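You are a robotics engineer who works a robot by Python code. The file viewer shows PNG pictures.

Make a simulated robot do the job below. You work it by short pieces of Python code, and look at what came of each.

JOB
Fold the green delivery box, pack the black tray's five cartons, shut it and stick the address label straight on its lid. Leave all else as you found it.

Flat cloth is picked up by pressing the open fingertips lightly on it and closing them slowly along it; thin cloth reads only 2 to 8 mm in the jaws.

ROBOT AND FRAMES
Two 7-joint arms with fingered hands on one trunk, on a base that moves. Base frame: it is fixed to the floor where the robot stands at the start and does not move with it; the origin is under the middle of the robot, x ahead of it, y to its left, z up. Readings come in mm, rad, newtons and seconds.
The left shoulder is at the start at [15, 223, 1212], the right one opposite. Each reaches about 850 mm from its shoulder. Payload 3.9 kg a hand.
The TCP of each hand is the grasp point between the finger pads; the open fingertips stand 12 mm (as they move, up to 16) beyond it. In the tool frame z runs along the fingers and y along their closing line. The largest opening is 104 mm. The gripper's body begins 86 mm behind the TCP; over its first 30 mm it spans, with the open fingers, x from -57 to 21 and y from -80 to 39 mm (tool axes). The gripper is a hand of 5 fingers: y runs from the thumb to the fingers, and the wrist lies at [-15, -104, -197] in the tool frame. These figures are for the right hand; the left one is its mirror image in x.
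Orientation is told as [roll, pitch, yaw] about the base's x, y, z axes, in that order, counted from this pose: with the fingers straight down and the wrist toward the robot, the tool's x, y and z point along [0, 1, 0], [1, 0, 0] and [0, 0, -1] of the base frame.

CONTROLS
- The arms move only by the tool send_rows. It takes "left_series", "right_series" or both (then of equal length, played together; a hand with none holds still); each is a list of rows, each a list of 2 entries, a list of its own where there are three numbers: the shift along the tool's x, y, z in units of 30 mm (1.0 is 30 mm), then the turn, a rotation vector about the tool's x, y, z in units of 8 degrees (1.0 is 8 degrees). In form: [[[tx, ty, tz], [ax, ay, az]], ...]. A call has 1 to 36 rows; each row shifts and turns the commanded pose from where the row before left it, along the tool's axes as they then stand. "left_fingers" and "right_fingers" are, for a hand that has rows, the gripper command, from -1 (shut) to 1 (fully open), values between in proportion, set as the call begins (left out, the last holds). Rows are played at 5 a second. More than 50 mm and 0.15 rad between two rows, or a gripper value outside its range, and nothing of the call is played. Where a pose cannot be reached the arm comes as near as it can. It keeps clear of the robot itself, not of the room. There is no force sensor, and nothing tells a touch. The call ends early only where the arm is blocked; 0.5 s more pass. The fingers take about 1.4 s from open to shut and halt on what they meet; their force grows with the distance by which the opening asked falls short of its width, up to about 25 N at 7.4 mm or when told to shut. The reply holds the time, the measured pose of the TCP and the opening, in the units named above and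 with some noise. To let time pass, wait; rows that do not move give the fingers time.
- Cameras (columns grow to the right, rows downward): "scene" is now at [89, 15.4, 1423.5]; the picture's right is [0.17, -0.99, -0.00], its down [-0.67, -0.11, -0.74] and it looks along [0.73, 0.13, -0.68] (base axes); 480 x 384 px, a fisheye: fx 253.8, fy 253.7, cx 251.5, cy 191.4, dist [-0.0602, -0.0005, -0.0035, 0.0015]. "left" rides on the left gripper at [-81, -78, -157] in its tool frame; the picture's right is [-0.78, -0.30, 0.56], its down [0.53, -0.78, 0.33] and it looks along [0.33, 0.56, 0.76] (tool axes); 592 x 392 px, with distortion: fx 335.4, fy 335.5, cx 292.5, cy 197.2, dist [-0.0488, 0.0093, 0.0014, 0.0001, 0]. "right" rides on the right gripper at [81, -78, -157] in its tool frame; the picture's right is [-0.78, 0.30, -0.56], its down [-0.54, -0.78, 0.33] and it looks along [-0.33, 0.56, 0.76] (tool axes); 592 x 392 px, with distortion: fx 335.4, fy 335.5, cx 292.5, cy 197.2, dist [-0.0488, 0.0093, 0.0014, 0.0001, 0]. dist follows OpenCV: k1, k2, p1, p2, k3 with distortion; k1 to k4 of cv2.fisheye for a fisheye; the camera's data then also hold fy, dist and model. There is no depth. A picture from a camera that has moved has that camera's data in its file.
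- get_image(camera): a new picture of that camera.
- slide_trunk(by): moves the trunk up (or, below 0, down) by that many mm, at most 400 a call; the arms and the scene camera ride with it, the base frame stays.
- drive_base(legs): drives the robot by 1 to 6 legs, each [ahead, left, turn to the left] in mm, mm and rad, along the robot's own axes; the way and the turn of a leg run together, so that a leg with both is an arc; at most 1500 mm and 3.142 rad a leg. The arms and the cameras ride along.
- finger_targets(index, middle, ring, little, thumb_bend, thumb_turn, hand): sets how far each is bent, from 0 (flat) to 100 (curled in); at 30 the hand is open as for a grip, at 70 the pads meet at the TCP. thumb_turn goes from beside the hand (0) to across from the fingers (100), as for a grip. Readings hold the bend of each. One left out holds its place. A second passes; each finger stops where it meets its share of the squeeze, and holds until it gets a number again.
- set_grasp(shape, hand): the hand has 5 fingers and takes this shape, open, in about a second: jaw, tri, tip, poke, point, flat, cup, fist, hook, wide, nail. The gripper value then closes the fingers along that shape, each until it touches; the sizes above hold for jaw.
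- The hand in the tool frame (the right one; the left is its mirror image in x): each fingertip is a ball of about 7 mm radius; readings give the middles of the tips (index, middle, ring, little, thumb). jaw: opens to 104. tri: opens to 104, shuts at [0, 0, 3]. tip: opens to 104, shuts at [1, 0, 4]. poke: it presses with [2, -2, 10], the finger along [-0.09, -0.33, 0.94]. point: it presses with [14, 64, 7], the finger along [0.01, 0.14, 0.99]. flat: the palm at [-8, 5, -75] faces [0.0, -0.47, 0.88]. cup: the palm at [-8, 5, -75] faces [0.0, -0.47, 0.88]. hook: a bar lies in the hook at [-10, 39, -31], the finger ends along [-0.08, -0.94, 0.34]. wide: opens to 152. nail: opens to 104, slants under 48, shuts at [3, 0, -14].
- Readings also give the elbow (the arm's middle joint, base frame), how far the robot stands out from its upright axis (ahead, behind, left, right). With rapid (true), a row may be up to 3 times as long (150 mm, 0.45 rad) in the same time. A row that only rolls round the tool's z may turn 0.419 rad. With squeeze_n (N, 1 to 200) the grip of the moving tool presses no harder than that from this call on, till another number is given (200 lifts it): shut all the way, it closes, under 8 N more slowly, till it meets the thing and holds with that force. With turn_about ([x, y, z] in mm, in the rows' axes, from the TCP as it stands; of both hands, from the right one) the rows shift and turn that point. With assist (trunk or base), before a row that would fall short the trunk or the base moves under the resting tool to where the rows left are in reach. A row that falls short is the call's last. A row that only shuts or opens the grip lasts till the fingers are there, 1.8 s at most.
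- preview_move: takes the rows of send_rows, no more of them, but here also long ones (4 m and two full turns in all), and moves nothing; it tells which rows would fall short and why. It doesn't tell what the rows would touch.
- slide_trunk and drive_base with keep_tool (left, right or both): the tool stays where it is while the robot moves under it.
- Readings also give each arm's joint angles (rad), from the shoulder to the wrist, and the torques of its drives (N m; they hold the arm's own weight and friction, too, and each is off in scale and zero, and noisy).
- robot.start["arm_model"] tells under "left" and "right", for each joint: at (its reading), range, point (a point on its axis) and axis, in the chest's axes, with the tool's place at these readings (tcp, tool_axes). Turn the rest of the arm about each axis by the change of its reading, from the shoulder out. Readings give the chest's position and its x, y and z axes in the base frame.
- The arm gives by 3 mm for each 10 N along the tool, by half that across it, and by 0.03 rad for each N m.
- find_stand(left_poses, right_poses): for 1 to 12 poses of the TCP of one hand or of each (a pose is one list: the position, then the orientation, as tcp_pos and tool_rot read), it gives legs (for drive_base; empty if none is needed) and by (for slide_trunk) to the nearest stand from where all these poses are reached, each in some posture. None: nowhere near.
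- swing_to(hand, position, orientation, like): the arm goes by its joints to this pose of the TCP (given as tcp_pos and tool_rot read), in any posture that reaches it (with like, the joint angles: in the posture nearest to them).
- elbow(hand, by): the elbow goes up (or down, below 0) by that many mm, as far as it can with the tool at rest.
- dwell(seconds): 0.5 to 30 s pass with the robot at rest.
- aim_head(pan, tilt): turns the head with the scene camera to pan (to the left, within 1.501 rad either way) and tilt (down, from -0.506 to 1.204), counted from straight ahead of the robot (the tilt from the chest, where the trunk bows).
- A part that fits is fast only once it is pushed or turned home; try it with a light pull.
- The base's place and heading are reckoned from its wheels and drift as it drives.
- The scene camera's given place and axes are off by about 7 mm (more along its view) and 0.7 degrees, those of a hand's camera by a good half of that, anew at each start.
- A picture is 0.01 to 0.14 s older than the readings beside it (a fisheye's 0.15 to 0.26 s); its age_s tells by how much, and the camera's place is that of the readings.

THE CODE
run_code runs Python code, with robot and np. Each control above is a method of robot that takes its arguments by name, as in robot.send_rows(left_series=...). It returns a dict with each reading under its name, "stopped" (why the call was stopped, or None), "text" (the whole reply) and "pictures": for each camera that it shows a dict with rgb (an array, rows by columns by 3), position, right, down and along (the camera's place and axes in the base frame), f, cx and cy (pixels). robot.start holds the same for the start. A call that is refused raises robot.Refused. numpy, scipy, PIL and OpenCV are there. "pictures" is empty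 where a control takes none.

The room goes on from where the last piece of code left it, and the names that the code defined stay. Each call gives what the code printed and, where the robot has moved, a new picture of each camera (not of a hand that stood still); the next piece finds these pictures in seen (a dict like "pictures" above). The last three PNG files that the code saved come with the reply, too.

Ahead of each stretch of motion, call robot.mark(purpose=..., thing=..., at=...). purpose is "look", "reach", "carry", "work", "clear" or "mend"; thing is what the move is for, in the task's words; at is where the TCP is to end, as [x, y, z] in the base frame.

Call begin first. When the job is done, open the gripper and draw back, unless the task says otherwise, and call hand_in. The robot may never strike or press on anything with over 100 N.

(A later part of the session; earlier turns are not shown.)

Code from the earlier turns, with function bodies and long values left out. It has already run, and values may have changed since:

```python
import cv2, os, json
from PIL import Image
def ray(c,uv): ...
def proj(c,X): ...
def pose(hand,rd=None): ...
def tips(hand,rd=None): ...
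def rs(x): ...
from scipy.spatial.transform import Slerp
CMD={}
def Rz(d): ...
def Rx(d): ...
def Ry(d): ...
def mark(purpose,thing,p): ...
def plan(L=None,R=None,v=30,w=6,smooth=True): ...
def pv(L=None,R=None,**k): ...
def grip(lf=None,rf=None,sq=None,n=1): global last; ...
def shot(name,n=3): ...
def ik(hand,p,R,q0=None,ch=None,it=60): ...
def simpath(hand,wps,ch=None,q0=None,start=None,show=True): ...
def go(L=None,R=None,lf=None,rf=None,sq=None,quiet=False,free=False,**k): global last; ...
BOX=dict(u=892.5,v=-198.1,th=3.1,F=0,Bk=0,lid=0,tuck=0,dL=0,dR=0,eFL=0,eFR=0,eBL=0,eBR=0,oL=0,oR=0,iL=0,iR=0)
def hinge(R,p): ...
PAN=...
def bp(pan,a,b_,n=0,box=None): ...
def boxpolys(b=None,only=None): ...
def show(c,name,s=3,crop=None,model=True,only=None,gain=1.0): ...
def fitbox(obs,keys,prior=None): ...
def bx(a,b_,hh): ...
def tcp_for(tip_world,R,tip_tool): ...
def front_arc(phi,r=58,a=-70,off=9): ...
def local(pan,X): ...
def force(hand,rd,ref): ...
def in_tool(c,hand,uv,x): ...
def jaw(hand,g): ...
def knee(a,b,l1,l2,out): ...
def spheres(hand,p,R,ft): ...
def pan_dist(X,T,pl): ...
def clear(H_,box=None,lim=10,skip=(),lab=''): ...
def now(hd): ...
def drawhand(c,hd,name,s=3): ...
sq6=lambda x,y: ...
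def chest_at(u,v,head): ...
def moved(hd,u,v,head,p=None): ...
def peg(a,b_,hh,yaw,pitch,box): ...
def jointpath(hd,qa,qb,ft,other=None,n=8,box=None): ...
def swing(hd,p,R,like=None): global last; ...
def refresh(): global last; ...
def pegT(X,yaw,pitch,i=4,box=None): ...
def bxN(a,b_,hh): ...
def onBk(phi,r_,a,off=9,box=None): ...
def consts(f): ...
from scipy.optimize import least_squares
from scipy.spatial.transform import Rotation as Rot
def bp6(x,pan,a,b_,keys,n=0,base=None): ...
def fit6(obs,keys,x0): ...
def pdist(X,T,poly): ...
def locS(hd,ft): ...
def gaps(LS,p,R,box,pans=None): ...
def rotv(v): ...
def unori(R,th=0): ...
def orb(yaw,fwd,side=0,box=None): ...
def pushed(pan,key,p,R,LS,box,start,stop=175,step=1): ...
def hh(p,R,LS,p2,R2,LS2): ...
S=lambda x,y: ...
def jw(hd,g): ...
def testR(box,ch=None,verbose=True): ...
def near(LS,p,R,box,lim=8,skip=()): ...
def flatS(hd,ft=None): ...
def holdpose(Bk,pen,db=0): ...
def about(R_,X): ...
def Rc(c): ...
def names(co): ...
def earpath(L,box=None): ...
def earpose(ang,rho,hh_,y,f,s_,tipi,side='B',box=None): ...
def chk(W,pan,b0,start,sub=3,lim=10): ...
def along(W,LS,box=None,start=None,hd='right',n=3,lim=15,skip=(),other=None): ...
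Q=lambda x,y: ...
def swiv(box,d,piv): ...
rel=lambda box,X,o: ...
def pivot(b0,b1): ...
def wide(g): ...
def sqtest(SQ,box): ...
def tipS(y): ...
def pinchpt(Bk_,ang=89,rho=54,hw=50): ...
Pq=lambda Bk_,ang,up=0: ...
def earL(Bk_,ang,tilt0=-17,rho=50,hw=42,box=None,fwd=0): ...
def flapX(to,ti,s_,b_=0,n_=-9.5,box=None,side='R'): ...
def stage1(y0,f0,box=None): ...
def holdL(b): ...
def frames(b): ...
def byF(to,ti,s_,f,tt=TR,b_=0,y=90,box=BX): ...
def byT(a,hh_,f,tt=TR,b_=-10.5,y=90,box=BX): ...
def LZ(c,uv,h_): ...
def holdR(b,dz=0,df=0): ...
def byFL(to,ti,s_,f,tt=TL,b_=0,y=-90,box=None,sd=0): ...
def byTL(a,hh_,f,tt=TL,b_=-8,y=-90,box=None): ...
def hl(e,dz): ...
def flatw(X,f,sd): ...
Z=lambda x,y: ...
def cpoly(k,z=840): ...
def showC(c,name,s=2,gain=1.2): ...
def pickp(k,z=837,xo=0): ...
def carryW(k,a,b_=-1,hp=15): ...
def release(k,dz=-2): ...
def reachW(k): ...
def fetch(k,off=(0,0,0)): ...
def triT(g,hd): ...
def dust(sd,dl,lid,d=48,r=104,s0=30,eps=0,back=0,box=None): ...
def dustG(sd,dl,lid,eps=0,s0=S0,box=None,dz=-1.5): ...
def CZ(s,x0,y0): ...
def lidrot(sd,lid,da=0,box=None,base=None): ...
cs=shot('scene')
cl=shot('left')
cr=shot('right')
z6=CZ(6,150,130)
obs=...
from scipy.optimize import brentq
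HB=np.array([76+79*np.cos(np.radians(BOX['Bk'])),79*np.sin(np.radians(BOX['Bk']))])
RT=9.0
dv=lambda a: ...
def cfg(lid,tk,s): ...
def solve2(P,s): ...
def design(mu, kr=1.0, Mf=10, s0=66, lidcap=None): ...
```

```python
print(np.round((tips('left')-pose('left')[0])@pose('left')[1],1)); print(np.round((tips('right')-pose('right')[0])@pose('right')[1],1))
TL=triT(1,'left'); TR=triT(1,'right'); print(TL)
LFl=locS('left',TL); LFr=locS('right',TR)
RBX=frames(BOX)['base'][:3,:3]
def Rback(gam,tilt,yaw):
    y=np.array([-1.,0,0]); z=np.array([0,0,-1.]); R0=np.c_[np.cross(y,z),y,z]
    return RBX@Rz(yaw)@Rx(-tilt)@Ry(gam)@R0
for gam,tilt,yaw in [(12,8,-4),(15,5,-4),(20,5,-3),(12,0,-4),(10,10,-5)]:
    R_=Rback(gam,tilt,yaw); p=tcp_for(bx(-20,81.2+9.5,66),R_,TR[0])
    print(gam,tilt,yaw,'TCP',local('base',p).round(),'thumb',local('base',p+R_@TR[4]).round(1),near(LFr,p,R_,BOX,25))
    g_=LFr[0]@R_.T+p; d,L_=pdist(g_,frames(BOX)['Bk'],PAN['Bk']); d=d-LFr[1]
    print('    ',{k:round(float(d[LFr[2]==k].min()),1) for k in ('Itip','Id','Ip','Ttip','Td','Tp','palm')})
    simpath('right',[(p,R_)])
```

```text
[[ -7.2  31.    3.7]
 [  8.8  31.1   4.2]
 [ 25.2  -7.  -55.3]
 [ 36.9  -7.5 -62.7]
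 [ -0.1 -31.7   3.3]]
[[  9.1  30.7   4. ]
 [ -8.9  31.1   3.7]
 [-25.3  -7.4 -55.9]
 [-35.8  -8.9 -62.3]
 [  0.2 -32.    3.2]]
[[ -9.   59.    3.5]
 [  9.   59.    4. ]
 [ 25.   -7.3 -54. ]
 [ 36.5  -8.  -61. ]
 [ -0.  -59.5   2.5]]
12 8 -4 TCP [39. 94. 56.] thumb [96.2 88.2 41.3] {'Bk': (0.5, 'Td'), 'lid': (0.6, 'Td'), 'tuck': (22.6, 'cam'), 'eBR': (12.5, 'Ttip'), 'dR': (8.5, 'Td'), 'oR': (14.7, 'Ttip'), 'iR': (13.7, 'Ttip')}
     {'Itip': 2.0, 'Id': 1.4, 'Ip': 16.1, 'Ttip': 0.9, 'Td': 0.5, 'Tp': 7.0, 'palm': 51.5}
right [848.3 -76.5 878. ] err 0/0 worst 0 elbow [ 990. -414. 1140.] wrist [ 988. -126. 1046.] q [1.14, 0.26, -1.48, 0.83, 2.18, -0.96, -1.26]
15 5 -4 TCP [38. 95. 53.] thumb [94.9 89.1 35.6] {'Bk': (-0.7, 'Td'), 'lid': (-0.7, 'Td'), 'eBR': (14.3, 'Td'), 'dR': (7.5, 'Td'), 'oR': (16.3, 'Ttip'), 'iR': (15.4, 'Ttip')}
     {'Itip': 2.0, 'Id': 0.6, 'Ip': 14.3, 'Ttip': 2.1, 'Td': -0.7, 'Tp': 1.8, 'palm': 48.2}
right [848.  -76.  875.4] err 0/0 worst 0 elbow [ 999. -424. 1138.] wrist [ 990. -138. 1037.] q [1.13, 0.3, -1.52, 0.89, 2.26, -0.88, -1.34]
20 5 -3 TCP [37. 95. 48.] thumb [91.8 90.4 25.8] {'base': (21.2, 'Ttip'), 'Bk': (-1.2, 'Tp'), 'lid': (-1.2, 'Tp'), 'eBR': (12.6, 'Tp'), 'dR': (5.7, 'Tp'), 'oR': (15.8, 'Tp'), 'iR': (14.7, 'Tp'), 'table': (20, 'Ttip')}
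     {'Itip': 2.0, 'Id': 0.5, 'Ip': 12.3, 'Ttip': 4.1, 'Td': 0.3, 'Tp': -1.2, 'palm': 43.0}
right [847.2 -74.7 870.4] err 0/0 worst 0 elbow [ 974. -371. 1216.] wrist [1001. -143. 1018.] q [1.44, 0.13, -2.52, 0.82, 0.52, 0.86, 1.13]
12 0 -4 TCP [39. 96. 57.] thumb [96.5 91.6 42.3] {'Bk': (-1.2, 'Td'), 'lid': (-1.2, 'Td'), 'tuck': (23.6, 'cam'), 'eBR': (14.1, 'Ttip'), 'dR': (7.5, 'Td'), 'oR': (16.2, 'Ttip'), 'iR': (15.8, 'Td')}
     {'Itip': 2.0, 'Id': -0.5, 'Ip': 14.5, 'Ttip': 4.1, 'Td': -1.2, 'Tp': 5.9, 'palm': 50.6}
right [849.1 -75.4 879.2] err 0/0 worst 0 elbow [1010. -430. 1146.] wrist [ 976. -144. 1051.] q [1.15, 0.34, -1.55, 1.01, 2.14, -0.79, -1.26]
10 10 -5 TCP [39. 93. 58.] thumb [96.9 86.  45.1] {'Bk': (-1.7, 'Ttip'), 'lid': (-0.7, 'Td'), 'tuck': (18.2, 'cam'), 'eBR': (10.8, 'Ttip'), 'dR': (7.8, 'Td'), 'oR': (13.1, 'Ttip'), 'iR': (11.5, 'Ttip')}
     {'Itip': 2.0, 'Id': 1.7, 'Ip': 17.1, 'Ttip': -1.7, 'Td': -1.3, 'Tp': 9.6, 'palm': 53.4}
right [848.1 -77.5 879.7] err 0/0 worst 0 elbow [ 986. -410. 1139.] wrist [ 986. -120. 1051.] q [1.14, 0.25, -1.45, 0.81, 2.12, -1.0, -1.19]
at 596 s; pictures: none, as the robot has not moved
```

```python
RBK=Rback(12,9,-4); PBK=tcp_for(bx(-20,81.2+9.5,65),RBK,TR[0])
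def sweep(lid,tk,s,fwd,aL=0,yaw=0):
    P,C,T_=cfg(lid,tk,s); R_=orb(yaw,fwd,0); return tcp_for(bx(aL,P[0],P[1]),R_,TL[4]),R_
SW=[(30.5,0,0),(40,10,0),(52,20,4),(66,30,10),(78,40,18),(80,50,20),(76,60,18),(69,70,14),(63,80,10),(60,90,5),(60,99,2),(66,99,2),(72,98,2),(77,96,2)]
s=64; prev=None; SWP=[]
for lid,tk,fw in SW:
    if prev: s-=7.5*np.radians(lid+tk-fw-prev)
    prev=lid+tk-fw; SWP.append((lid,tk,s,fw))
qv=None
for w_ in SWP:
    p,R_=sweep(*w_); bb=dict(BOX,lid=w_[0],tuck=w_[1],dL=89,dR=89); P,C,T_=cfg(*w_[:3])
    qv,ep,er,pts=ik('left',p,R_,qv)
    print(np.round(w_).astype(int),'thumb',P.round(),'tip',T_.round(),near(LFl,p,R_,bb,22),hh(p,R_,LFl,PBK,RBK,LFr),'ik',round(ep),'wr',pts[5].round(),'el',pts[3].round(),qv.round(1))
```

```text
[30  0 64  0] thumb [ -4. 273.] tip [-15. 275.] {'tuck': (0.7, 'Ttip')} (111, 'Itip', 'flange') ik 0 wr [ 729. -173. 1295.] el [ 604. -292. 1046.] [ 0.7 -0.3 -0.3  1.9 -0.3 -2.   0.1]
[40 10 61  0] thumb [-43. 248.] tip [-56. 248.] {'tuck': (0.7, 'Ttip')} (90, 'Itip', 'palm') ik 0 wr [ 710. -206. 1270.] el [ 587. -324. 1019.] [ 0.5 -0.4 -0.3  2.  -0.4 -2.   0.1]
[52 20 59  4] thumb [-79. 209.] tip [-94. 205.] {'tuck': (0.7, 'Ttip')} (77, 'Itip', 'palm') ik 0 wr [ 684. -249. 1227.] el [ 547. -366.  983.] [ 0.3 -0.3 -0.4  2.2 -0.4 -1.9  0.2]
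[66 30 57 10] thumb [-106.  156.] tip [-120.  146.] {'tuck': (0.7, 'Ttip')} (75, 'Itip', 'palm') ik 0 wr [ 660. -290. 1167.] el [ 483. -414.  955.] [ 0.1 -0.2 -0.5  2.3 -0.5 -1.6  0.3]
[78 40 55 18] thumb [-114.  106.] tip [-125.   91.] {'tuck': (0.7, 'Ttip')} (80, 'Itip', 'palm') ik 0 wr [ 643. -319. 1104.] el [ 418. -447.  946.] [-0.1 -0.1 -0.6  2.2 -0.6 -1.3  0.4]
[80 50 54 20] thumb [-110.   91.] tip [-119.   74.] {'tuck': (0.7, 'Ttip')} (78, 'Itip', 'Ip') ik 0 wr [ 642. -321. 1085.] el [ 406. -450.  946.] [-0.1 -0.  -0.6  2.2 -0.6 -1.2  0.5]
[76 60 53 18] thumb [-104.   97.] tip [-112.   78.] {'lid': (19.9, 'Mtip'), 'tuck': (0.7, 'Ttip')} (70, 'Itip', 'Ip') ik 0 wr [ 648. -310. 1095.] el [ 419. -441.  946.] [-0.1 -0.1 -0.6  2.2 -0.5 -1.3  0.4]
[69 70 52 14] thumb [-95. 112.] tip [-103.   92.] {'lid': (20.5, 'Mtip'), 'tuck': (0.7, 'Ttip')} (60, 'Itip', 'palm') ik 0 wr [ 659. -292. 1117.] el [ 446. -425.  948.] [-0.  -0.1 -0.6  2.2 -0.5 -1.4  0.4]
[63 80 51 10] thumb [-85. 123.] tip [-92. 102.] {'lid': (20.9, 'Mtip'), 'tuck': (0.7, 'Ttip')} (49, 'Itip', 'palm') ik 0 wr [ 671. -272. 1134.] el [ 471. -409.  952.] [ 0.1 -0.2 -0.5  2.1 -0.4 -1.5  0.3]
[60 90 49  5] thumb [-76. 126.] tip [-81. 103.] {'lid': (14.5, 'Td'), 'tuck': (0.7, 'Ttip')} (38, 'Itip', 'Ip') ik 0 wr [ 684. -249. 1144.] el [ 493. -393.  958.] [ 0.1 -0.2 -0.5  2.1 -0.4 -1.6  0.3]
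[60 99 47  2] thumb [-69. 123.] tip [-71.  98.] {'lid': (4.5, 'Tp'), 'tuck': (0.7, 'Ttip')} (30, 'Itip', 'Ip') ik 0 wr [ 693. -235. 1143.] el [ 502. -385.  962.] [ 0.2 -0.2 -0.4  2.  -0.4 -1.6  0.3]
[66 99 47  2] thumb [-73. 108.] tip [-72.  82.] {'lid': (-0.1, 'Td'), 'tuck': (-0.2, 'Td')} (32, 'Itip', 'Ip') ik 0 wr [ 691. -238. 1128.] el [ 493. -392.  958.] [ 0.1 -0.2 -0.4  2.  -0.4 -1.6  0.3]
[72 98 46  2] thumb [-75.  92.] tip [-73.  66.] {'F': (9.2, 'Ttip'), 'lid': (-7.4, 'Mtip'), 'tuck': (-4.0, 'Td')} (35, 'Mtip', 'Id') ik 0 wr [ 690. -240. 1112.] el [ 484. -399.  956.] [ 0.1 -0.2 -0.4  2.  -0.4 -1.5  0.3]
[77 96 46  2] thumb [-77.  80.] tip [-73.  53.] {'F': (-2.8, 'Ttip'), 'lid': (-7.5, 'Md'), 'tuck': (-6.3, 'Td')} (36, 'Mtip', 'Id') ik 0 wr [ 688. -242. 1100.] el [ 478. -403.  954.] [ 0.1 -0.2 -0.4  2.  -0.4 -1.5  0.3]
at 596 s; pictures: none, as the robot has not moved
```

```python
def drawS(c,LS,p,R_,im,s,names=None,col=(255,255,0)):
    X=LS[0]@R_.T+p
    for x,r_,n in zip(X,LS[1],LS[2]):
        if names and n not in names: continue
        dd=np.linalg.norm(x-c['position']); 
        if ((x-c['position'])@Rc(c).T)[2]<0.4*dd: continue
        uv=proj(c,x)[0]; e=proj(c,x+Rc(c)[0]*r_)[0]; e2=proj(c,x+Rc(c)[1]*r_)[0]; rr=(np.linalg.norm(e-uv)+np.linalg.norm(e2-uv))/2
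        cv2.circle(im,tuple(((uv+.5)*s-.5).round().astype(int).tolist()),int(rr*s),col,1,cv2.LINE_AA)
    return im
tl=(tips('left')-pose('left')[0])@pose('left')[1]; LSn=locS('left',tl)
im=cv2.resize(np.clip(cl['rgb']*2.2,0,255).astype(np.uint8),None,fx=2,fy=2,interpolation=cv2.INTER_CUBIC)
Image.fromarray(drawS(cl,LSn,*pose('left'),im,2,names=('Tp','Td','Ttip','Itip','Mtip','Id'))).save('l.png')
im=cv2.resize(np.clip(cs['rgb']*1.8,0,255).astype(np.uint8),None,fx=8,fy=8,interpolation=cv2.INTER_CUBIC)
im=drawS(cs,LSn,*pose('left'),im,8,names=('Tp','Td','Ttip','Itip','Mtip','Id'))
Image.fromarray(im[8*215:8*310,8*130:8*330]).save('s.png')
for n in ('Tp','Td','Ttip'): print(n,LSn[0][LSn[2]==n].round(),LSn[1][LSn[2]==n].round())
```

```text
Tp [[ -3. -26. -90.]
 [ -3. -28. -84.]
 [ -3. -30. -78.]
 [ -2. -33. -72.]
 [ -2. -35. -66.]
 [ -2. -37. -60.]
 [ -2. -39. -54.]
 [ -2. -41. -48.]] [15. 15. 14. 14. 13. 13. 12. 12.]
Td [[ -2. -41. -48.]
 [ -1. -41. -43.]
 [ -1. -40. -39.]
 [ -1. -39. -34.]
 [ -1. -38. -30.]
 [ -1. -37. -25.]
 [ -1. -36. -21.]
 [ -1. -35. -16.]
 [ -1. -35. -11.]
 [ -0. -34.  -7.]] [10. 10. 10. 10.  9.  9.  9.  9.  8.  8.]
Ttip [[ -0. -32.   3.]] [8.]
at 596 s; pictures: l.png, s.png
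```

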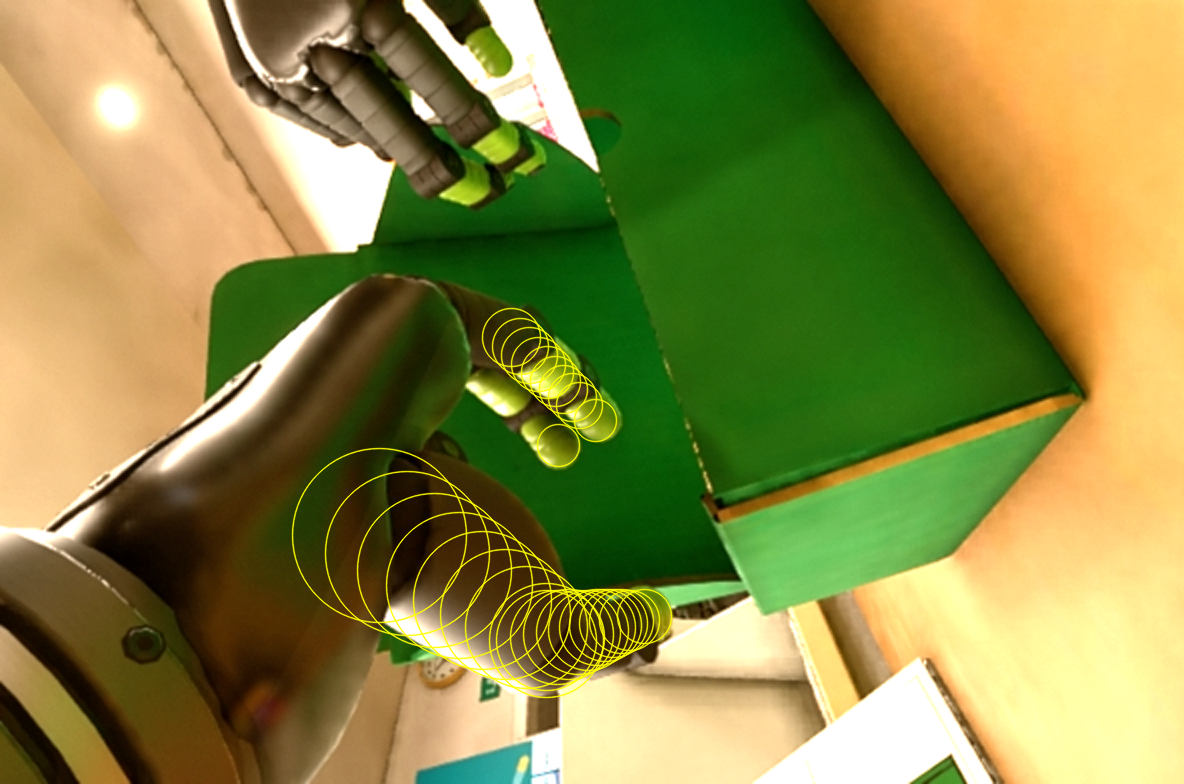

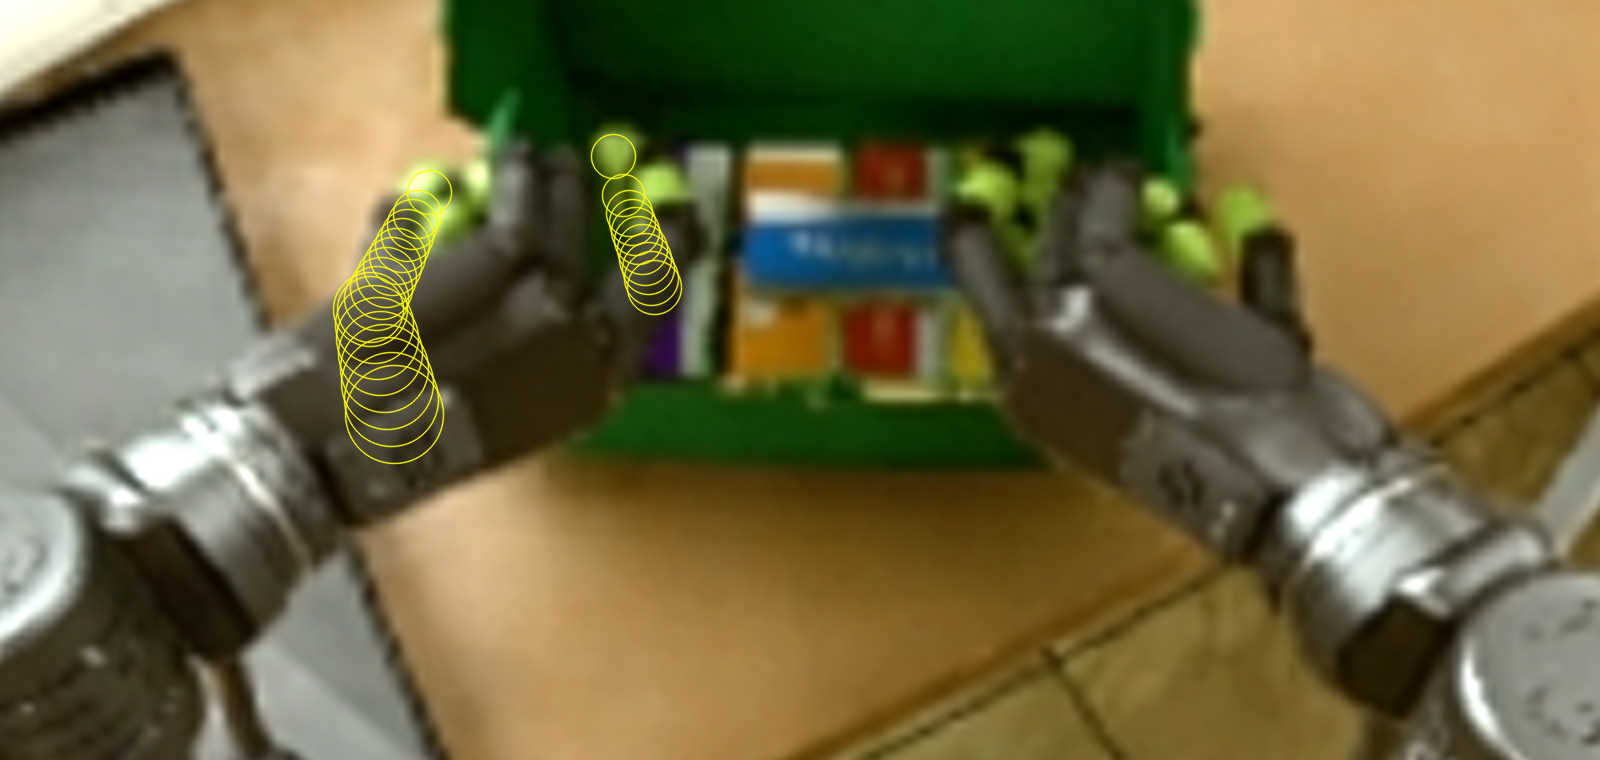

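```python
def clr(LS,p,R_,bb,pan,names):
    X=LS[0]@R_.T+p; d=pdist(X,frames(bb)[pan],PAN[pan])[0]-LS[1]-0.7
    return {n:round(float(d[LS[2]==n].min()),1) for n in names}
for g in (0.0,0.15,0.3,0.5):
    TL=triT(g,'left'); LFl=locS('left',TL); print('g',g,'w',52*(g+1))
    for lid,tk,s in [(62,99,48),(68,99,47),(74,97,46)]:
        bb=dict(BOX,lid=lid,tuck=tk)
        def f(fw):
            p,R_=sweep(lid,tk,s,fw); return local_(p+R_@TL[1],bb)
        local_=lambda X,bb:-(np.linalg.inv(frames(bb)['lid'])@np.r_[X,1])[2]-8.5
        fw=brentq(f,-10,50); p,R_=sweep(lid,tk,s,fw)
        r_=(np.linalg.inv(frames(bb)['lid'])@np.r_[p+R_@TL[1],1])[1]-155
        print('  ',lid,tk,'fwd %.1f r %.0f'%(fw,r_),clr(LFl,p,R_,bb,'lid',('Td','Tp','Md','Rtip','Rd','Ltip','Ld','palm')),clr(LFl,p,R_,bb,'tuck',('Td','Tp')))
```

```text
g 0.0 w 52.0
   62 99 fwd 28.6 r 116 {'Td': 37.0, 'Tp': 46.8, 'Md': 6.6, 'Rtip': 29.5, 'Rd': 13.0, 'Ltip': 36.1, 'Ld': 14.1, 'palm': 49.1} {'Td': 8.7, 'Tp': 41.7}
   68 99 fwd 33.0 r 114 {'Td': 35.7, 'Tp': 45.3, 'Md': 6.8, 'Rtip': 28.3, 'Rd': 13.1, 'Ltip': 35.0, 'Ld': 14.3, 'palm': 48.7} {'Td': 8.6, 'Tp': 41.0}
   74 97 fwd 37.3 r 114 {'Td': 34.9, 'Tp': 45.1, 'Md': 6.9, 'Rtip': 28.8, 'Rd': 14.2, 'Ltip': 35.6, 'Ld': 15.3, 'palm': 49.7} {'Td': 8.6, 'Tp': 41.2}
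g 0.15 w 59.8
   62 99 fwd 19.4 r 102 {'Td': 32.4, 'Tp': 37.8, 'Md': 7.2, 'Rtip': 20.2, 'Rd': 11.0, 'Ltip': 27.1, 'Ld': 13.3, 'palm': 44.4} {'Td': 7.5, 'Tp': 35.6}
   68 99 fwd 24.3 r 101 {'Td': 31.2, 'Tp': 36.6, 'Md': 7.3, 'Rtip': 19.8, 'Rd': 11.6, 'Ltip': 26.8, 'Ld': 14.0, 'palm': 44.7} {'Td': 7.4, 'Tp': 34.9}
   74 97 fwd 29.0 r 102 {'Td': 30.7, 'Tp': 36.9, 'Md': 7.4, 'Rtip': 20.9, 'Rd': 12.8, 'Ltip': 27.9, 'Ld': 15.2, 'palm': 46.0} {'Td': 7.5, 'Tp': 35.3}
g 0.3 w 67.60000000000001
   62 99 fwd 13.1 r 91 {'Td': 27.3, 'Tp': 30.2, 'Md': 7.5, 'Rtip': 14.7, 'Rd': 11.0, 'Ltip': 21.7, 'Ld': 14.3, 'palm': 43.2} {'Td': 6.3, 'Tp': 29.3}
   68 99 fwd 18.2 r 90 {'Td': 26.2, 'Tp': 29.3, 'Md': 7.5, 'Rtip': 14.9, 'Rd': 11.7, 'Ltip': 21.9, 'Ld': 15.2, 'palm': 43.9} {'Td': 6.1, 'Tp': 28.7}
   74 97 fwd 23.1 r 91 {'Td': 26.2, 'Tp': 29.9, 'Md': 7.6, 'Rtip': 16.3, 'Rd': 13.0, 'Ltip': 23.3, 'Ld': 16.3, 'palm': 45.1} {'Td': 6.3, 'Tp': 29.4}
g 0.5 w 78.0
   62 99 fwd 7.0 r 77 {'Td': 20.0, 'Tp': 20.9, 'Md': 7.6, 'Rtip': 12.4, 'Rd': 12.7, 'Ltip': 18.8, 'Ld': 16.7, 'palm': 43.8} {'Td': 4.6, 'Tp': 20.8}
   68 99 fwd 12.3 r 76 {'Td': 19.1, 'Tp': 20.2, 'Md': 7.6, 'Rtip': 13.1, 'Rd': 13.7, 'Ltip': 19.5, 'Ld': 17.7, 'palm': 44.7} {'Td': 4.4, 'Tp': 20.2}
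   74 97 fwd 17.4 r 77 {'Td': 19.4, 'Tp': 21.1, 'Md': 7.7, 'Rtip': 14.4, 'Rd': 14.7, 'Ltip': 20.9, 'Ld': 18.8, 'palm': 45.9} {'Td': 4.6, 'Tp': 21.1}
at 596 s; pictures: none, as the robot has not moved
```

```python
GL=0.5; TL=triT(GL,'left'); LFl=locS('left',TL)
SW=[(30.5,0,14),(40,10,14),(52,20,16),(66,30,20),(78,40,28),(80,50,31),(76,60,29),(69,70,24),(64,80,19),(61,90,15),(61,99,11)]
s=64; prev=None; SWP=[]
for lid,tk,fw in SW:
    if prev: s-=7.5*np.radians(lid+tk-fw-prev)
    prev=lid+tk-fw; SWP.append((lid,tk,s,fw))
qv=None
for w_ in SWP:
    p,R_=sweep(*w_); bb=dict(BOX,lid=w_[0],tuck=w_[1],dL=89,dR=89); P,C,T_=cfg(*w_[:3])
    qv,ep,er,pts=ik('left',p,R_,qv)
    print(np.round(w_).astype(int),'thumb',P.round(),near(LFl,p,R_,bb,22),clr(LFl,p,R_,bb,'tuck',('Td',)),hh(p,R_,LFl,PBK,RBK,LFr),'ik',round(ep),'wr',pts[5].round(),qv.round(1))
def mixR(A,B,t): return Slerp([0,1],Rot.from_matrix([A,B]))(t).as_matrix()
pl,Rl=CMD['left']; pr,Rr=CMD['right']; print(local('base',pl),local('base',pr))
p0,R0=sweep(*SWP[0])
AL=[(bx(-108,-70,128),Rl),(bx(-95,-95,215),mixR(Rl,R0,0.35)),(bx(-45,-45,312),mixR(Rl,R0,0.8)),(p0+RBX@[0,14,26],R0),(p0+RBX@[0,8,3],R0)]
AR=[(bx(118,-70,128),Rr),(bx(205,-50,135),mixR(Rr,RBK,0.3)),(bx(205,85,115),mixR(Rr,RBK,0.8)),(PBK+RBX@[70,32,22],RBK),(PBK+RBX@[0,10,0],RBK)]
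along(AL,LFl,hd='left',lim=22); along(AR,LFr,hd='right',lim=22)
simpath('left',AL); simpath('right',AR)
print(pv(L=AL,R=AR))
```

```text
[30  0 64 14] thumb [ -4. 273.] {'tuck': (0.7, 'Ttip')} {'Td': 2.3} (131, 'Itip', 'flange') ik 0 wr [ 699. -224. 1275.] [ 0.6 -0.2 -0.5  2.1 -0.3 -1.9  0.3]
[40 10 61 14] thumb [-43. 248.] {'tuck': (0.7, 'Ttip')} {'Td': 5.1} (119, 'Itip', 'palm') ik 0 wr [ 679. -257. 1250.] [ 0.5 -0.2 -0.5  2.2 -0.4 -1.9  0.3]
[52 20 59 16] thumb [-79. 209.] {'tuck': (0.7, 'Ttip')} {'Td': 7.8} (108, 'Itip', 'palm') ik 0 wr [ 658. -294. 1207.] [ 0.3 -0.1 -0.6  2.3 -0.4 -1.8  0.4]
[66 30 56 20] thumb [-105.  156.] {'tuck': (0.7, 'Ttip')} {'Td': 9.4} (105, 'Itip', 'palm') ik 0 wr [ 638. -327. 1146.] [ 0.1  0.  -0.7  2.3 -0.5 -1.5  0.5]
[78 40 54 28] thumb [-114.  106.] {'tuck': (0.7, 'Ttip')} {'Td': 9.9} (110, 'Itip', 'palm') ik 0 wr [ 623. -353. 1077.] [-0.1  0.2 -0.8  2.3 -0.7 -1.2  0.7]
[80 50 53 31] thumb [-110.   91.] {'lid': (21.8, 'Mtip'), 'tuck': (0.7, 'Ttip')} {'Td': 9.8} (109, 'Itip', 'palm') ik 0 wr [ 621. -357. 1055.] [-0.1  0.2 -0.8  2.2 -0.8 -1.1  0.8]
[76 60 52 29] thumb [-104.   97.] {'lid': (18.4, 'Mtip'), 'tuck': (0.7, 'Ttip')} {'Td': 9.6} (101, 'Itip', 'palm') ik 0 wr [ 627. -347. 1065.] [-0.1  0.2 -0.8  2.2 -0.7 -1.2  0.8]
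[69 70 51 24] thumb [-95. 112.] {'lid': (16.3, 'Mtip'), 'tuck': (0.7, 'Ttip')} {'Td': 9.1} (89, 'Itip', 'palm') ik 0 wr [ 638. -328. 1093.] [-0.   0.1 -0.8  2.2 -0.6 -1.3  0.7]
[64 80 50 19] thumb [-85. 121.] {'lid': (13.8, 'Mtip'), 'tuck': (0.7, 'Ttip')} {'Td': 8.3} (77, 'Itip', 'palm') ik 0 wr [ 650. -307. 1113.] [ 0.1  0.1 -0.7  2.2 -0.5 -1.4  0.6]
[61 90 48 15] thumb [-76. 124.] {'lid': (11.8, 'Mtip'), 'tuck': (0.7, 'Ttip')} {'Td': 7.1} (66, 'Itip', 'palm') ik 0 wr [ 661. -289. 1124.] [ 0.1  0.  -0.7  2.2 -0.4 -1.5  0.5]
[61 99 47 11] thumb [-69. 121.] {'lid': (8.1, 'Mtip'), 'tuck': (0.7, 'Ttip')} {'Td': 5.3} (59, 'Itip', 'palm') ik 0 wr [ 671. -272. 1128.] [ 0.2  0.  -0.6  2.1 -0.4 -1.6  0.5]
[-91.1 -30.7 110.8] [ 97.6 -33.6 110.7]
* [-91. -31. 111.] {'tray': (17, 'cam')} 
  [-97. -44. 117.] {} 
  [-102.  -57.  122.] {} 
* [-108.  -70.  128.] {} 
  [-104.  -78.  157.] {} 
  [-99. -87. 186.] {} 
* [-95. -95. 215.] {} 
  [-78. -78. 247.] {'tuck': (21.5, 'Mtip')} 
  [-62. -62. 280.] {'tuck': (12.6, 'Itip')} 
* [-45. -45. 312.] {} 
  [-30. -12. 312.] {} 
  [-15.  21. 312.] {'tuck': (14.0, 'Ttip')} 
* [  0.  54. 312.] {} 
  [  0.  52. 305.] {'tuck': (18.7, 'Ttip')} 
  [  0.  50. 297.] {'tuck': (13.2, 'Ttip')} 
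* [  0.  48. 289.] {'tuck': (8.1, 'Ttip')} 
* [ 98. -34. 111.] {} 
  [104. -46. 116.] {} 
  [111. -58. 122.] {} 
* [118. -70. 128.] {} 
  [147. -63. 130.] {} 
  [176. -57. 133.] {'dR': (9.2, 'Mtip')} 
* [205. -50. 135.] {} 
  [205.  -5. 128.] {} 
  [205.  40. 122.] {} 
* [205.  85. 115.] {} 
  [173.  99. 102.] {'lid': (19.2, 'Itip'), 'dR': (19.2, 'Itip')} 
  [141. 112.  90.] {} 
* [109. 126.  77.] {} 
  [ 85. 119.  70.] {} 
  [ 62. 111.  62.] {'Bk': (17.5, 'Td'), 'lid': (18.7, 'Id'), 'eBR': (18.3, 'Td'), 'dR': (19.5, 'Td'), 'oR': (19.6, 'Ttip')} 
* [ 39. 104.  55.] {'Bk': (10.5, 'Ttip'), 'lid': (10.8, 'Td'), 'eBR': (18.5, 'Ttip'), 'dR': (16.0, 'Td'), 'oR': (20.5, 'Ttip'), 'iR': (21.5, 'Ttip')} 
left [ 638.4 -143.5  950. ] err 0/0 worst 0 elbow [ 167. -338. 1053.] wrist [ 457. -260. 1011.] q [-0.3, 0.85, -0.53, 2.25, -0.63, -0.22, -0.16]
left [ 636.9 -171.6 1037. ] err 47/3 worst 47 elbow [ 230. -382.  993.] wrist [ 509. -299. 1078.] q [-0.26, 0.55, -0.5, 2.45, -0.36, -0.69, -0.18]
left [ 705.4 -153.9 1134. ] err 10/1 worst 55 elbow [ 560. -359.  991.] wrist [ 616. -288. 1280.] q [0.36, -0.32, -0.44, 2.45, -0.48, -1.86, -0.28]
left [ 794.6  -91.1 1134.5] err 0/0 worst 0 elbow [ 599. -309. 1034.] wrist [ 706. -212. 1301.] q [0.61, -0.36, -0.33, 2.03, -0.43, -1.83, 0.12]
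left [ 791.6  -96.3 1111.5] err 0/0 worst 0 elbow [ 586. -322. 1018.] wrist [ 703. -217. 1278.] q [0.53, -0.34, -0.35, 2.05, -0.43, -1.79, 0.13]
right [ 833.1 -258.2  950. ] err 0/0 worst 0 elbow [ 993. -716. 1030.] wrist [ 813. -473. 1009.] q [0.09, 0.78, -1.07, 2.24, -0.87, -0.63, 0.06]
right [ 918.3 -285.1  957. ] err 0/0 worst 0 elbow [1082. -724. 1160.] wrist [ 938. -469. 1083.] q [0.48, 1.21, -1.15, 2.3, 0.01, -0.41, 0.03]
right [ 986.8 -168.8  937. ] err 0/0 worst 0 elbow [1096. -547. 1206.] wrist [1094. -259. 1111.] q [1.29, 0.82, -1.65, 1.38, 2.25, -0.75, -1.37]
right [924.8 -84.6 898.9] err 0/0 worst 0 elbow [1001. -409. 1167.] wrist [1066. -131. 1066.] q [1.24, 0.29, -1.61, 0.62, 2.42, -1.13, -1.44]
right [853.3 -68.  876.9] err 0/0 worst 0 elbow [ 979. -397. 1154.] wrist [ 995. -115. 1044.] q [1.2, 0.21, -1.64, 0.71, 2.39, -0.97, -1.35]
22 rows: ['left hand would fall short: row 6, 7, 8, 9, 10, 11, 12, 13, 14 (row 6: joint 4 at its end (1 is at the shoulder); short by 7.0 mm and 0.035 rad; another posture of the arm reaches the last pose; with assist the robot looks for a place from which the rows are in reach)']
left hand would fall short: row 6, 7, 8, 9, 10, 11, 12, 13, 14 (row 6: joint 4 at its end (1 is at the shoulder); short by 7.0 mm and 0.035 rad; another posture of the arm reaches the last pose; with assist the robot looks for a place from which the rows are in reach)
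left fingertips at the last pose, as now bent (base frame): [[801.0, 158.0, 1116.0], [784.0, 162.0, 1116.0], [756.0, 116.0, 1164.0], [744.0, 117.0, 1171.0], [778.0, 100.0, 1102.0]]
right fingertips at the last pose, as now bent (base frame): [[806.0, 181.0, 881.0], [812.0, 198.0, 878.0], [867.0, 205.0, 926.0], [873.0, 215.0, 929.0], [867.0, 168.0, 867.0]]
at 596 s; pictures: scene
```

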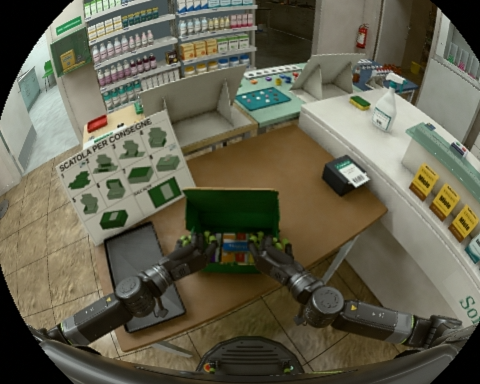

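```python
AL=[(bx(-112,-66,128),Rl),(bx(-190,-45,165),mixR(Rl,R0,0.2)),(bx(-175,45,262),mixR(Rl,R0,0.65)),(p0+RBX@[-85,22,14],mixR(Rl,R0,0.9)),(p0+RBX@[0,9,3],R0)]
AR=[(bx(120,-72,128),Rr),(bx(210,-58,132),mixR(Rr,RBK,0.25)),(bx(210,80,115),mixR(Rr,RBK,0.8)),(PBK+RBX@[75,28,20],RBK),(PBK+RBX@[0,9,0],RBK)]
along(AL,LFl,hd='left',lim=22); along(AR,LFr,hd='right',lim=22)
simpath('left',AL); simpath('right',AR)
print(pv(L=AL,R=AR))
```

```text
* [-91. -31. 111.] {'tray': (17, 'cam')} 
  [-98. -42. 117.] {} 
  [-105.  -54.  122.] {} 
* [-112.  -66.  128.] {} 
  [-138.  -59.  140.] {'dL': (15.0, 'Mtip')} 
  [-164.  -52.  153.] {'dL': (6.0, 'Itip')} 
* [-190.  -45.  165.] {} 
  [-185.  -15.  197.] {} 
  [-180.   15.  230.] {} 
* [-175.   45.  262.] {} 
  [-145.   51.  275.] {} 
  [-115.   57.  288.] {} 
* [-85.  62. 300.] {} 
  [-57.  58. 297.] {'tuck': (19.9, 'Ttip')} 
  [-28.  54. 293.] {'tuck': (14.4, 'Ttip')} 
* [  0.  49. 289.] {'tuck': (9.0, 'Ttip')} 
* [ 98. -34. 111.] {} 
  [105. -46. 116.] {} 
  [113. -59. 122.] {} 
* [120. -72. 128.] {} 
  [150. -67. 129.] {} 
  [180. -63. 131.] {'dR': (16.7, 'Mtip')} 
* [210. -58. 132.] {} 
  [210. -12. 126.] {} 
  [210.  34. 121.] {} 
* [210.  80. 115.] {} 
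  [178.  94. 102.] {'lid': (16.9, 'Itip'), 'dR': (16.9, 'Itip')} 
  [146. 108.  88.] {'Bk': (21.6, 'Itip'), 'lid': (20.9, 'Itip')} 
* [114. 122.  75.] {} 
  [ 89. 116.  68.] {} 
  [ 64. 109.  62.] {'Bk': (15.7, 'Td'), 'lid': (16.7, 'Id'), 'eBR': (16.6, 'Td'), 'dR': (18.2, 'Td'), 'oR': (17.8, 'Ttip')} 
* [ 39. 103.  55.] {'Bk': (9.5, 'Ttip'), 'lid': (9.8, 'Td'), 'eBR': (17.8, 'Ttip'), 'dR': (15.2, 'Td'), 'oR': (19.8, 'Ttip'), 'iR': (20.7, 'Ttip')} 
left [ 637. -138.  950.] err 0/0 worst 0 elbow [ 167. -335. 1055.] wrist [ 456. -254. 1011.] q [-0.29, 0.86, -0.52, 2.24, -0.62, -0.21, -0.15]
left [580.5 -80.3 987. ] err 0/0 worst 0 elbow [ 137. -321. 1098.] wrist [ 419. -216. 1062.] q [-0.38, 1.01, -0.25, 2.32, -0.38, -0.31, 0.1]
left [ 639.1  -10.4 1084. ] err 0/0 worst 0 elbow [ 262. -200. 1065.] wrist [ 526. -157. 1209.] q [0.44, 0.79, -0.46, 2.31, 0.3, -1.22, 0.27]
left [ 725.4  -41.1 1122.5] err 0/0 worst 0 elbow [ 422. -166. 1059.] wrist [ 632. -172. 1278.] q [0.76, 0.35, -0.57, 2.15, 0.21, -1.76, 0.52]
left [ 792.1  -95.5 1111.5] err 0/0 worst 0 elbow [ 498. -188. 1056.] wrist [ 703. -216. 1278.] q [0.8, 0.12, -0.7, 2.05, 0.05, -1.9, 0.71]
right [ 833.9 -260.9  950. ] err 0/0 worst 0 elbow [ 993. -719. 1031.] wrist [ 814. -476. 1009.] q [0.08, 0.79, -1.06, 2.25, -0.88, -0.63, 0.07]
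right [ 918.5 -294.6  954. ] err 0/0 worst 0 elbow [1074. -739. 1152.] wrist [ 931. -485. 1070.] q [0.33, 1.21, -1.06, 2.32, -0.23, -0.4, 0.14]
right [ 988.5 -175.7  937. ] err 0/0 worst 0 elbow [1099. -551. 1213.] wrist [1096. -266. 1111.] q [1.32, 0.83, -1.7, 1.4, 2.3, -0.73, -1.4]
right [927.  -90.6 896.9] err 0/0 worst 0 elbow [1007. -415. 1170.] wrist [1069. -137. 1064.] q [1.25, 0.31, -1.66, 0.66, 2.47, -1.1, -1.45]
right [852.8 -68.9 876.9] err 0/0 worst 0 elbow [ 981. -396. 1158.] wrist [ 994. -116. 1044.] q [1.22, 0.21, -1.68, 0.71, 2.44, -0.96, -1.37]
21 rows: ['every row is in reach']
every row is in reach
left fingertips at the last pose, as now bent (base frame): [[801.0, 159.0, 1116.0], [784.0, 163.0, 1116.0], [756.0, 117.0, 1164.0], [744.0, 118.0, 1171.0], [778.0, 101.0, 1102.0]]
right fingertips at the last pose, as now bent (base frame): [[806.0, 179.0, 881.0], [812.0, 196.0, 878.0], [866.0, 203.0, 926.0], [873.0, 213.0, 930.0], [867.0, 167.0, 868.0]]
at 596 s; pictures: scene
```

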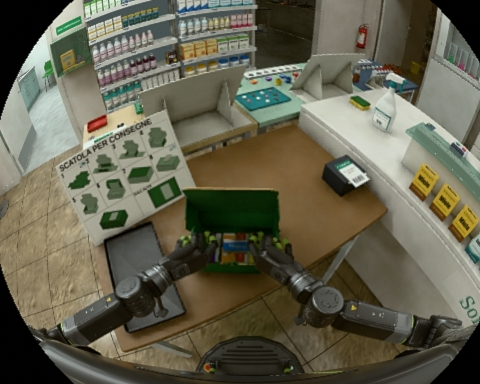

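```python
AL[0]=(bx(-116,-70,128),Rl); AL[1]=(bx(-200,-58,158),mixR(Rl,R0,0.2))
PS,RW=plan(AL,AR,32,7)
mn=lambda LS,p,R_:min([(v[0],k) for k,v in near(LS,p,R_,BOX,60).items()] or [(60,'')])
ml=[mn(LFl,*x) for x in PS['left']]; mr=[mn(LFr,*x) for x in PS['right']]
print(ml); print(mr); t=pv(L=AL,R=AR); print(t)
if min(ml)[0]>7 and min(mr)[0]>7 and 'every row' in str(t):
    mark('reach','tuck flap and rear wall of the green delivery box',AL[-1][0])
    go(L=AL,R=AR,lf=GL,rf=1.0,sq=200,v=32,w=7)
    cs=shot('scene'); cl=shot('left'); cr=shot('right')
    show(cs,'s.png',6,(150,130,330,300),gain=1.5); show(cl,'l.png',2,gain=1.3); show(cr,'r.png',2,gain=1.3)
```

```text
[(22, 'tray'), (34, 'tray'), (29.2, 'dL'), (25.5, 'dL'), (37.2, 'dL'), (44.4, 'dL'), (49.4, 'dL'), (48.2, 'tuck'), (42.1, 'tuck'), (45.9, 'tuck'), (55.0, 'tuck'), (60, ''), (58.6, 'tuck'), (39.2, 'tuck'), (25.5, 'tuck'), (25.6, 'tuck'), (21.9, 'tuck'), (13.7, 'tuck'), (9.0, 'tuck')]
[(37.1, 'F'), (43.5, 'F'), (39.9, 'dR'), (21.9, 'dR'), (33.8, 'dR'), (43.7, 'dR'), (48.9, 'dR'), (51.4, 'dR'), (52.4, 'dR'), (50.0, 'dR'), (44.6, 'dR'), (38.2, 'dR'), (28.7, 'dR'), (27.0, 'lid'), (29.7, 'Bk'), (28.7, 'Bk'), (24.8, 'Bk'), (14.8, 'Bk'), (9.5, 'Bk')]
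21 rows: ['every row is in reach']
every row is in reach
left fingertips at the last pose, as now bent (base frame): [[801.0, 159.0, 1116.0], [784.0, 163.0, 1116.0], [756.0, 117.0, 1164.0], [744.0, 117.0, 1171.0], [778.0, 101.0, 1102.0]]
right fingertips at the last pose, as now bent (base frame): [[806.0, 179.0, 881.0], [812.0, 196.0, 878.0], [866.0, 203.0, 926.0], [873.0, 213.0, 930.0], [867.0, 167.0, 868.0]]
left at [ 791.9  -98.8 1114.1] err [-0.2 -3.3  2.6] rot err [ 0.   0.1 -0.3] w 78.2 elbow [ 483.9 -167.5 1073. ] tq [14.64, -0.1, 4.23, 2.09, -0.66, 0.58, 0.02]
right at [854.7 -70.  876.1] err [ 1.9 -1.2 -0.8] rot err [ 0.1 -0.  -0.1] w 102.4 elbow [ 986.1 -402.6 1149.1] tq [26.72, 0.04, 6.78, 1.5, 0.94, -0.03, -0.08]
at 601 s; pictures: scene, right, left, s.png, l.png, r.png
```

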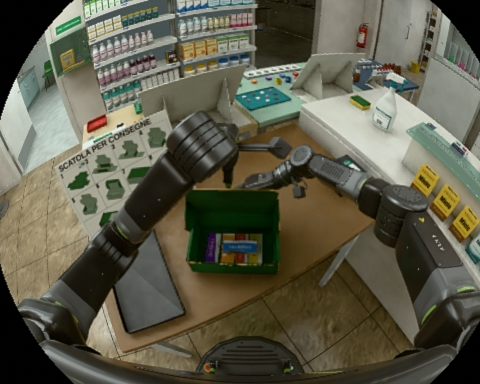

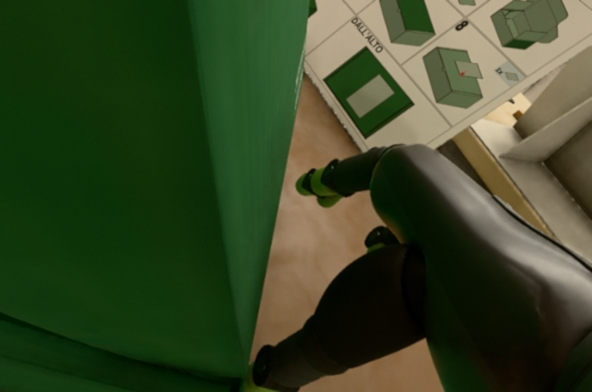

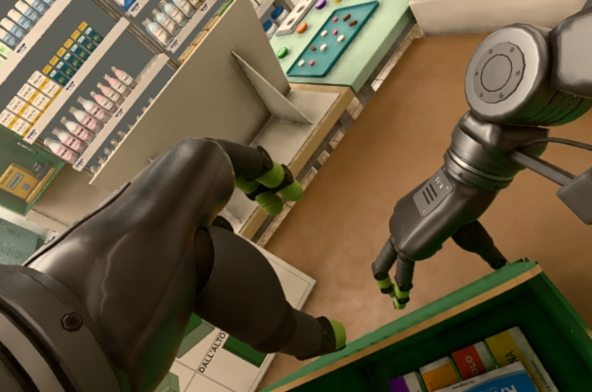

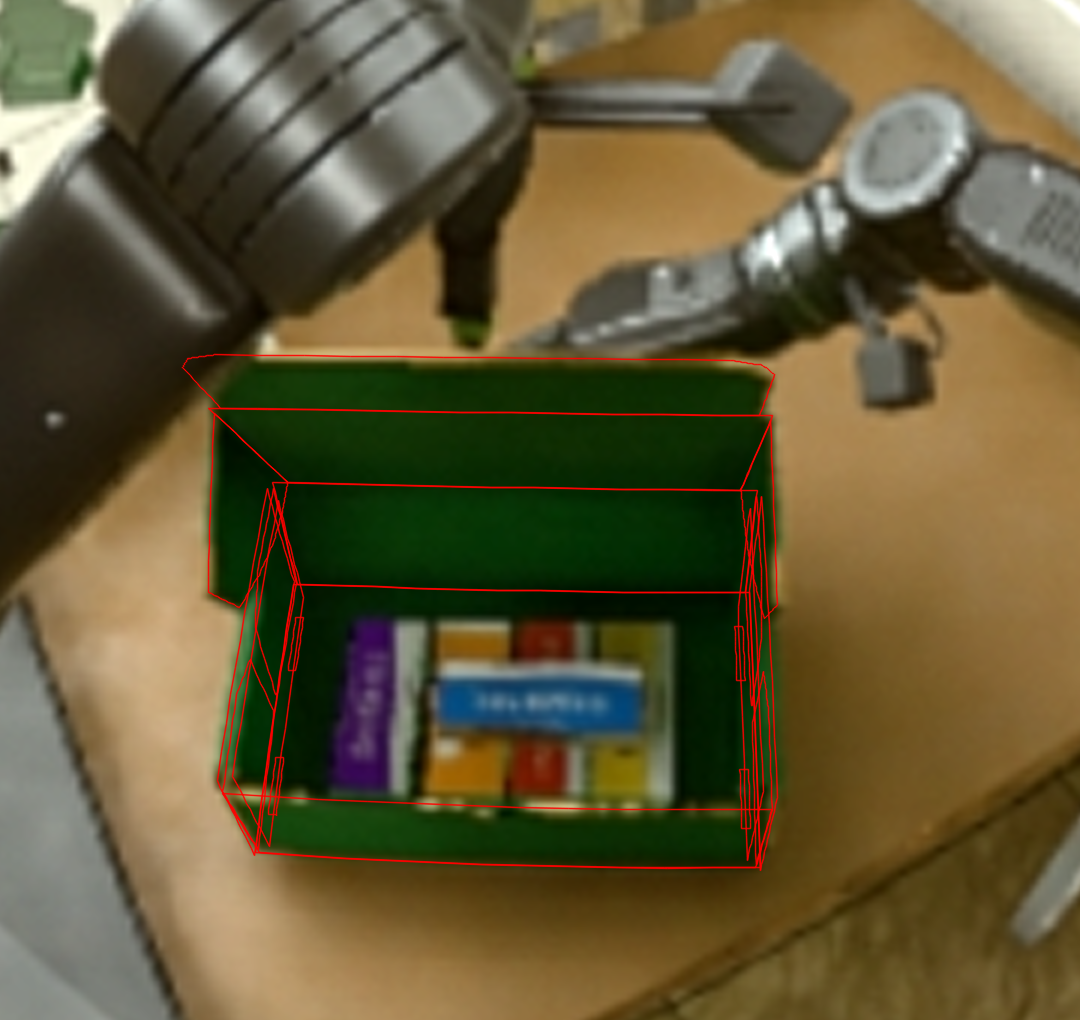

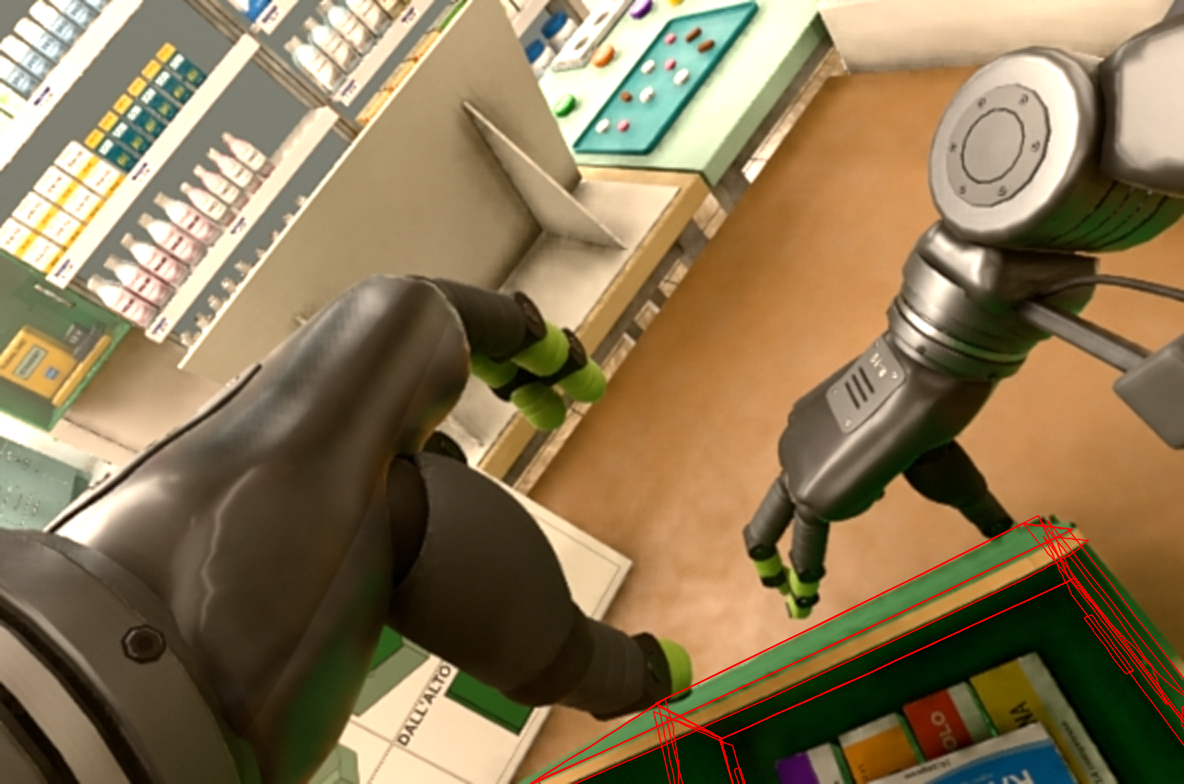

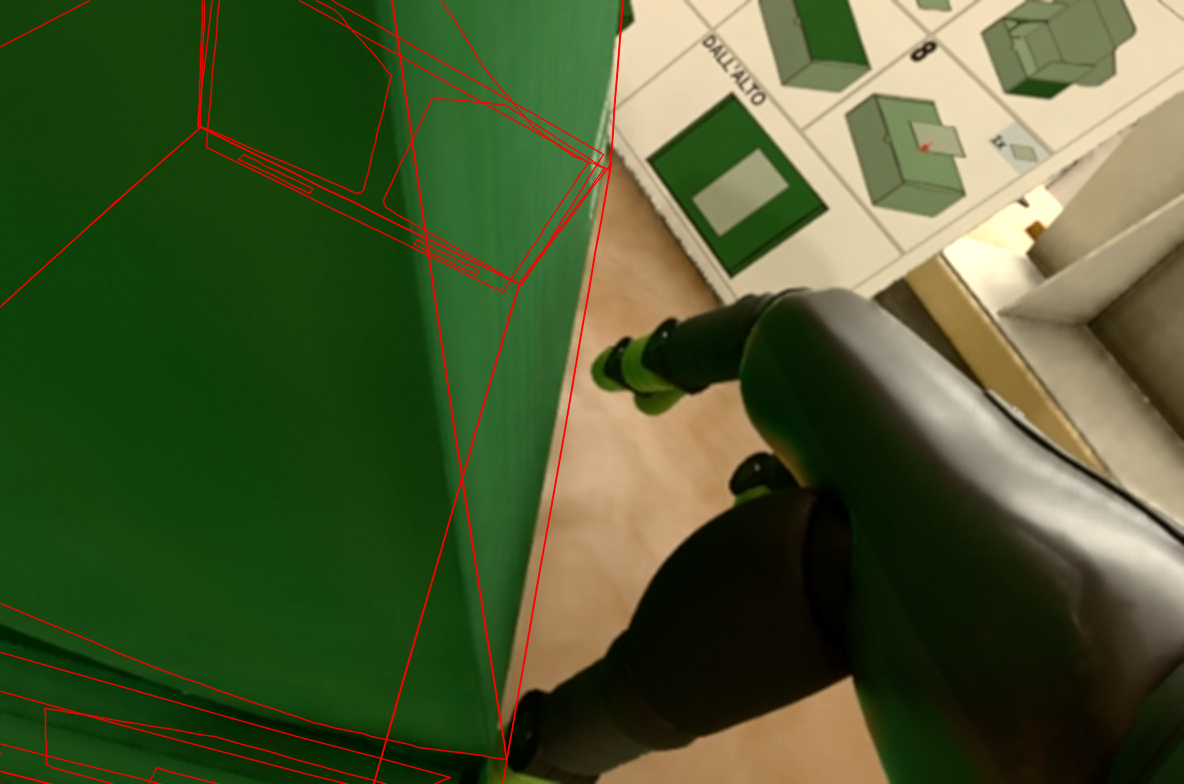

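```python
def fitlines(lines,pts,keys,sig=None,box=None,apply=True):
    B_=dict(box or BOX); x0=np.array([B_[k] for k in keys],float); sg=np.array([(sig or {}).get(k,30) for k in keys])
    def f(x):
        b=dict(B_); b.update(zip(keys,x)); T=frames(b); r=[]
        for c,pn,A,B2,uvs in lines:
            A3=(T[pn]@np.r_[A,1])[:3]; B3=(T[pn]@np.r_[B2,1])[:3]; n=np.cross(A3-c['position'],B3-c['position']); n/=np.linalg.norm(n)
            for uv in uvs:
                d=np.ravel(ray(c,uv)); r.append(n@d/np.linalg.norm(d)*c['f'])
        for c,pn,A,uv in pts: r+=list(proj(c,(T[pn]@np.r_[A,1])[:3])[0]-uv)
        return np.r_[r,(x-x0)/sg]
    s=least_squares(f,x0); o=dict(zip(keys,map(float,s.x)))
    print({k:round(v_,1) for k,v_ in o.items()},'res',s.fun[:-len(keys)].round(1))
    if apply: BOX.update(o)
    return o
show(cl,'l.png',4,(240,230,592,392),model=False,gain=1.6); show(cr,'r.png',3,(0,0,400,392),model=False,gain=1.8); show(cs,'s.png',8,(170,160,300,290),model=False,gain=1.8)
```

```text
at 601 s; pictures: l.png, r.png, s.png
```

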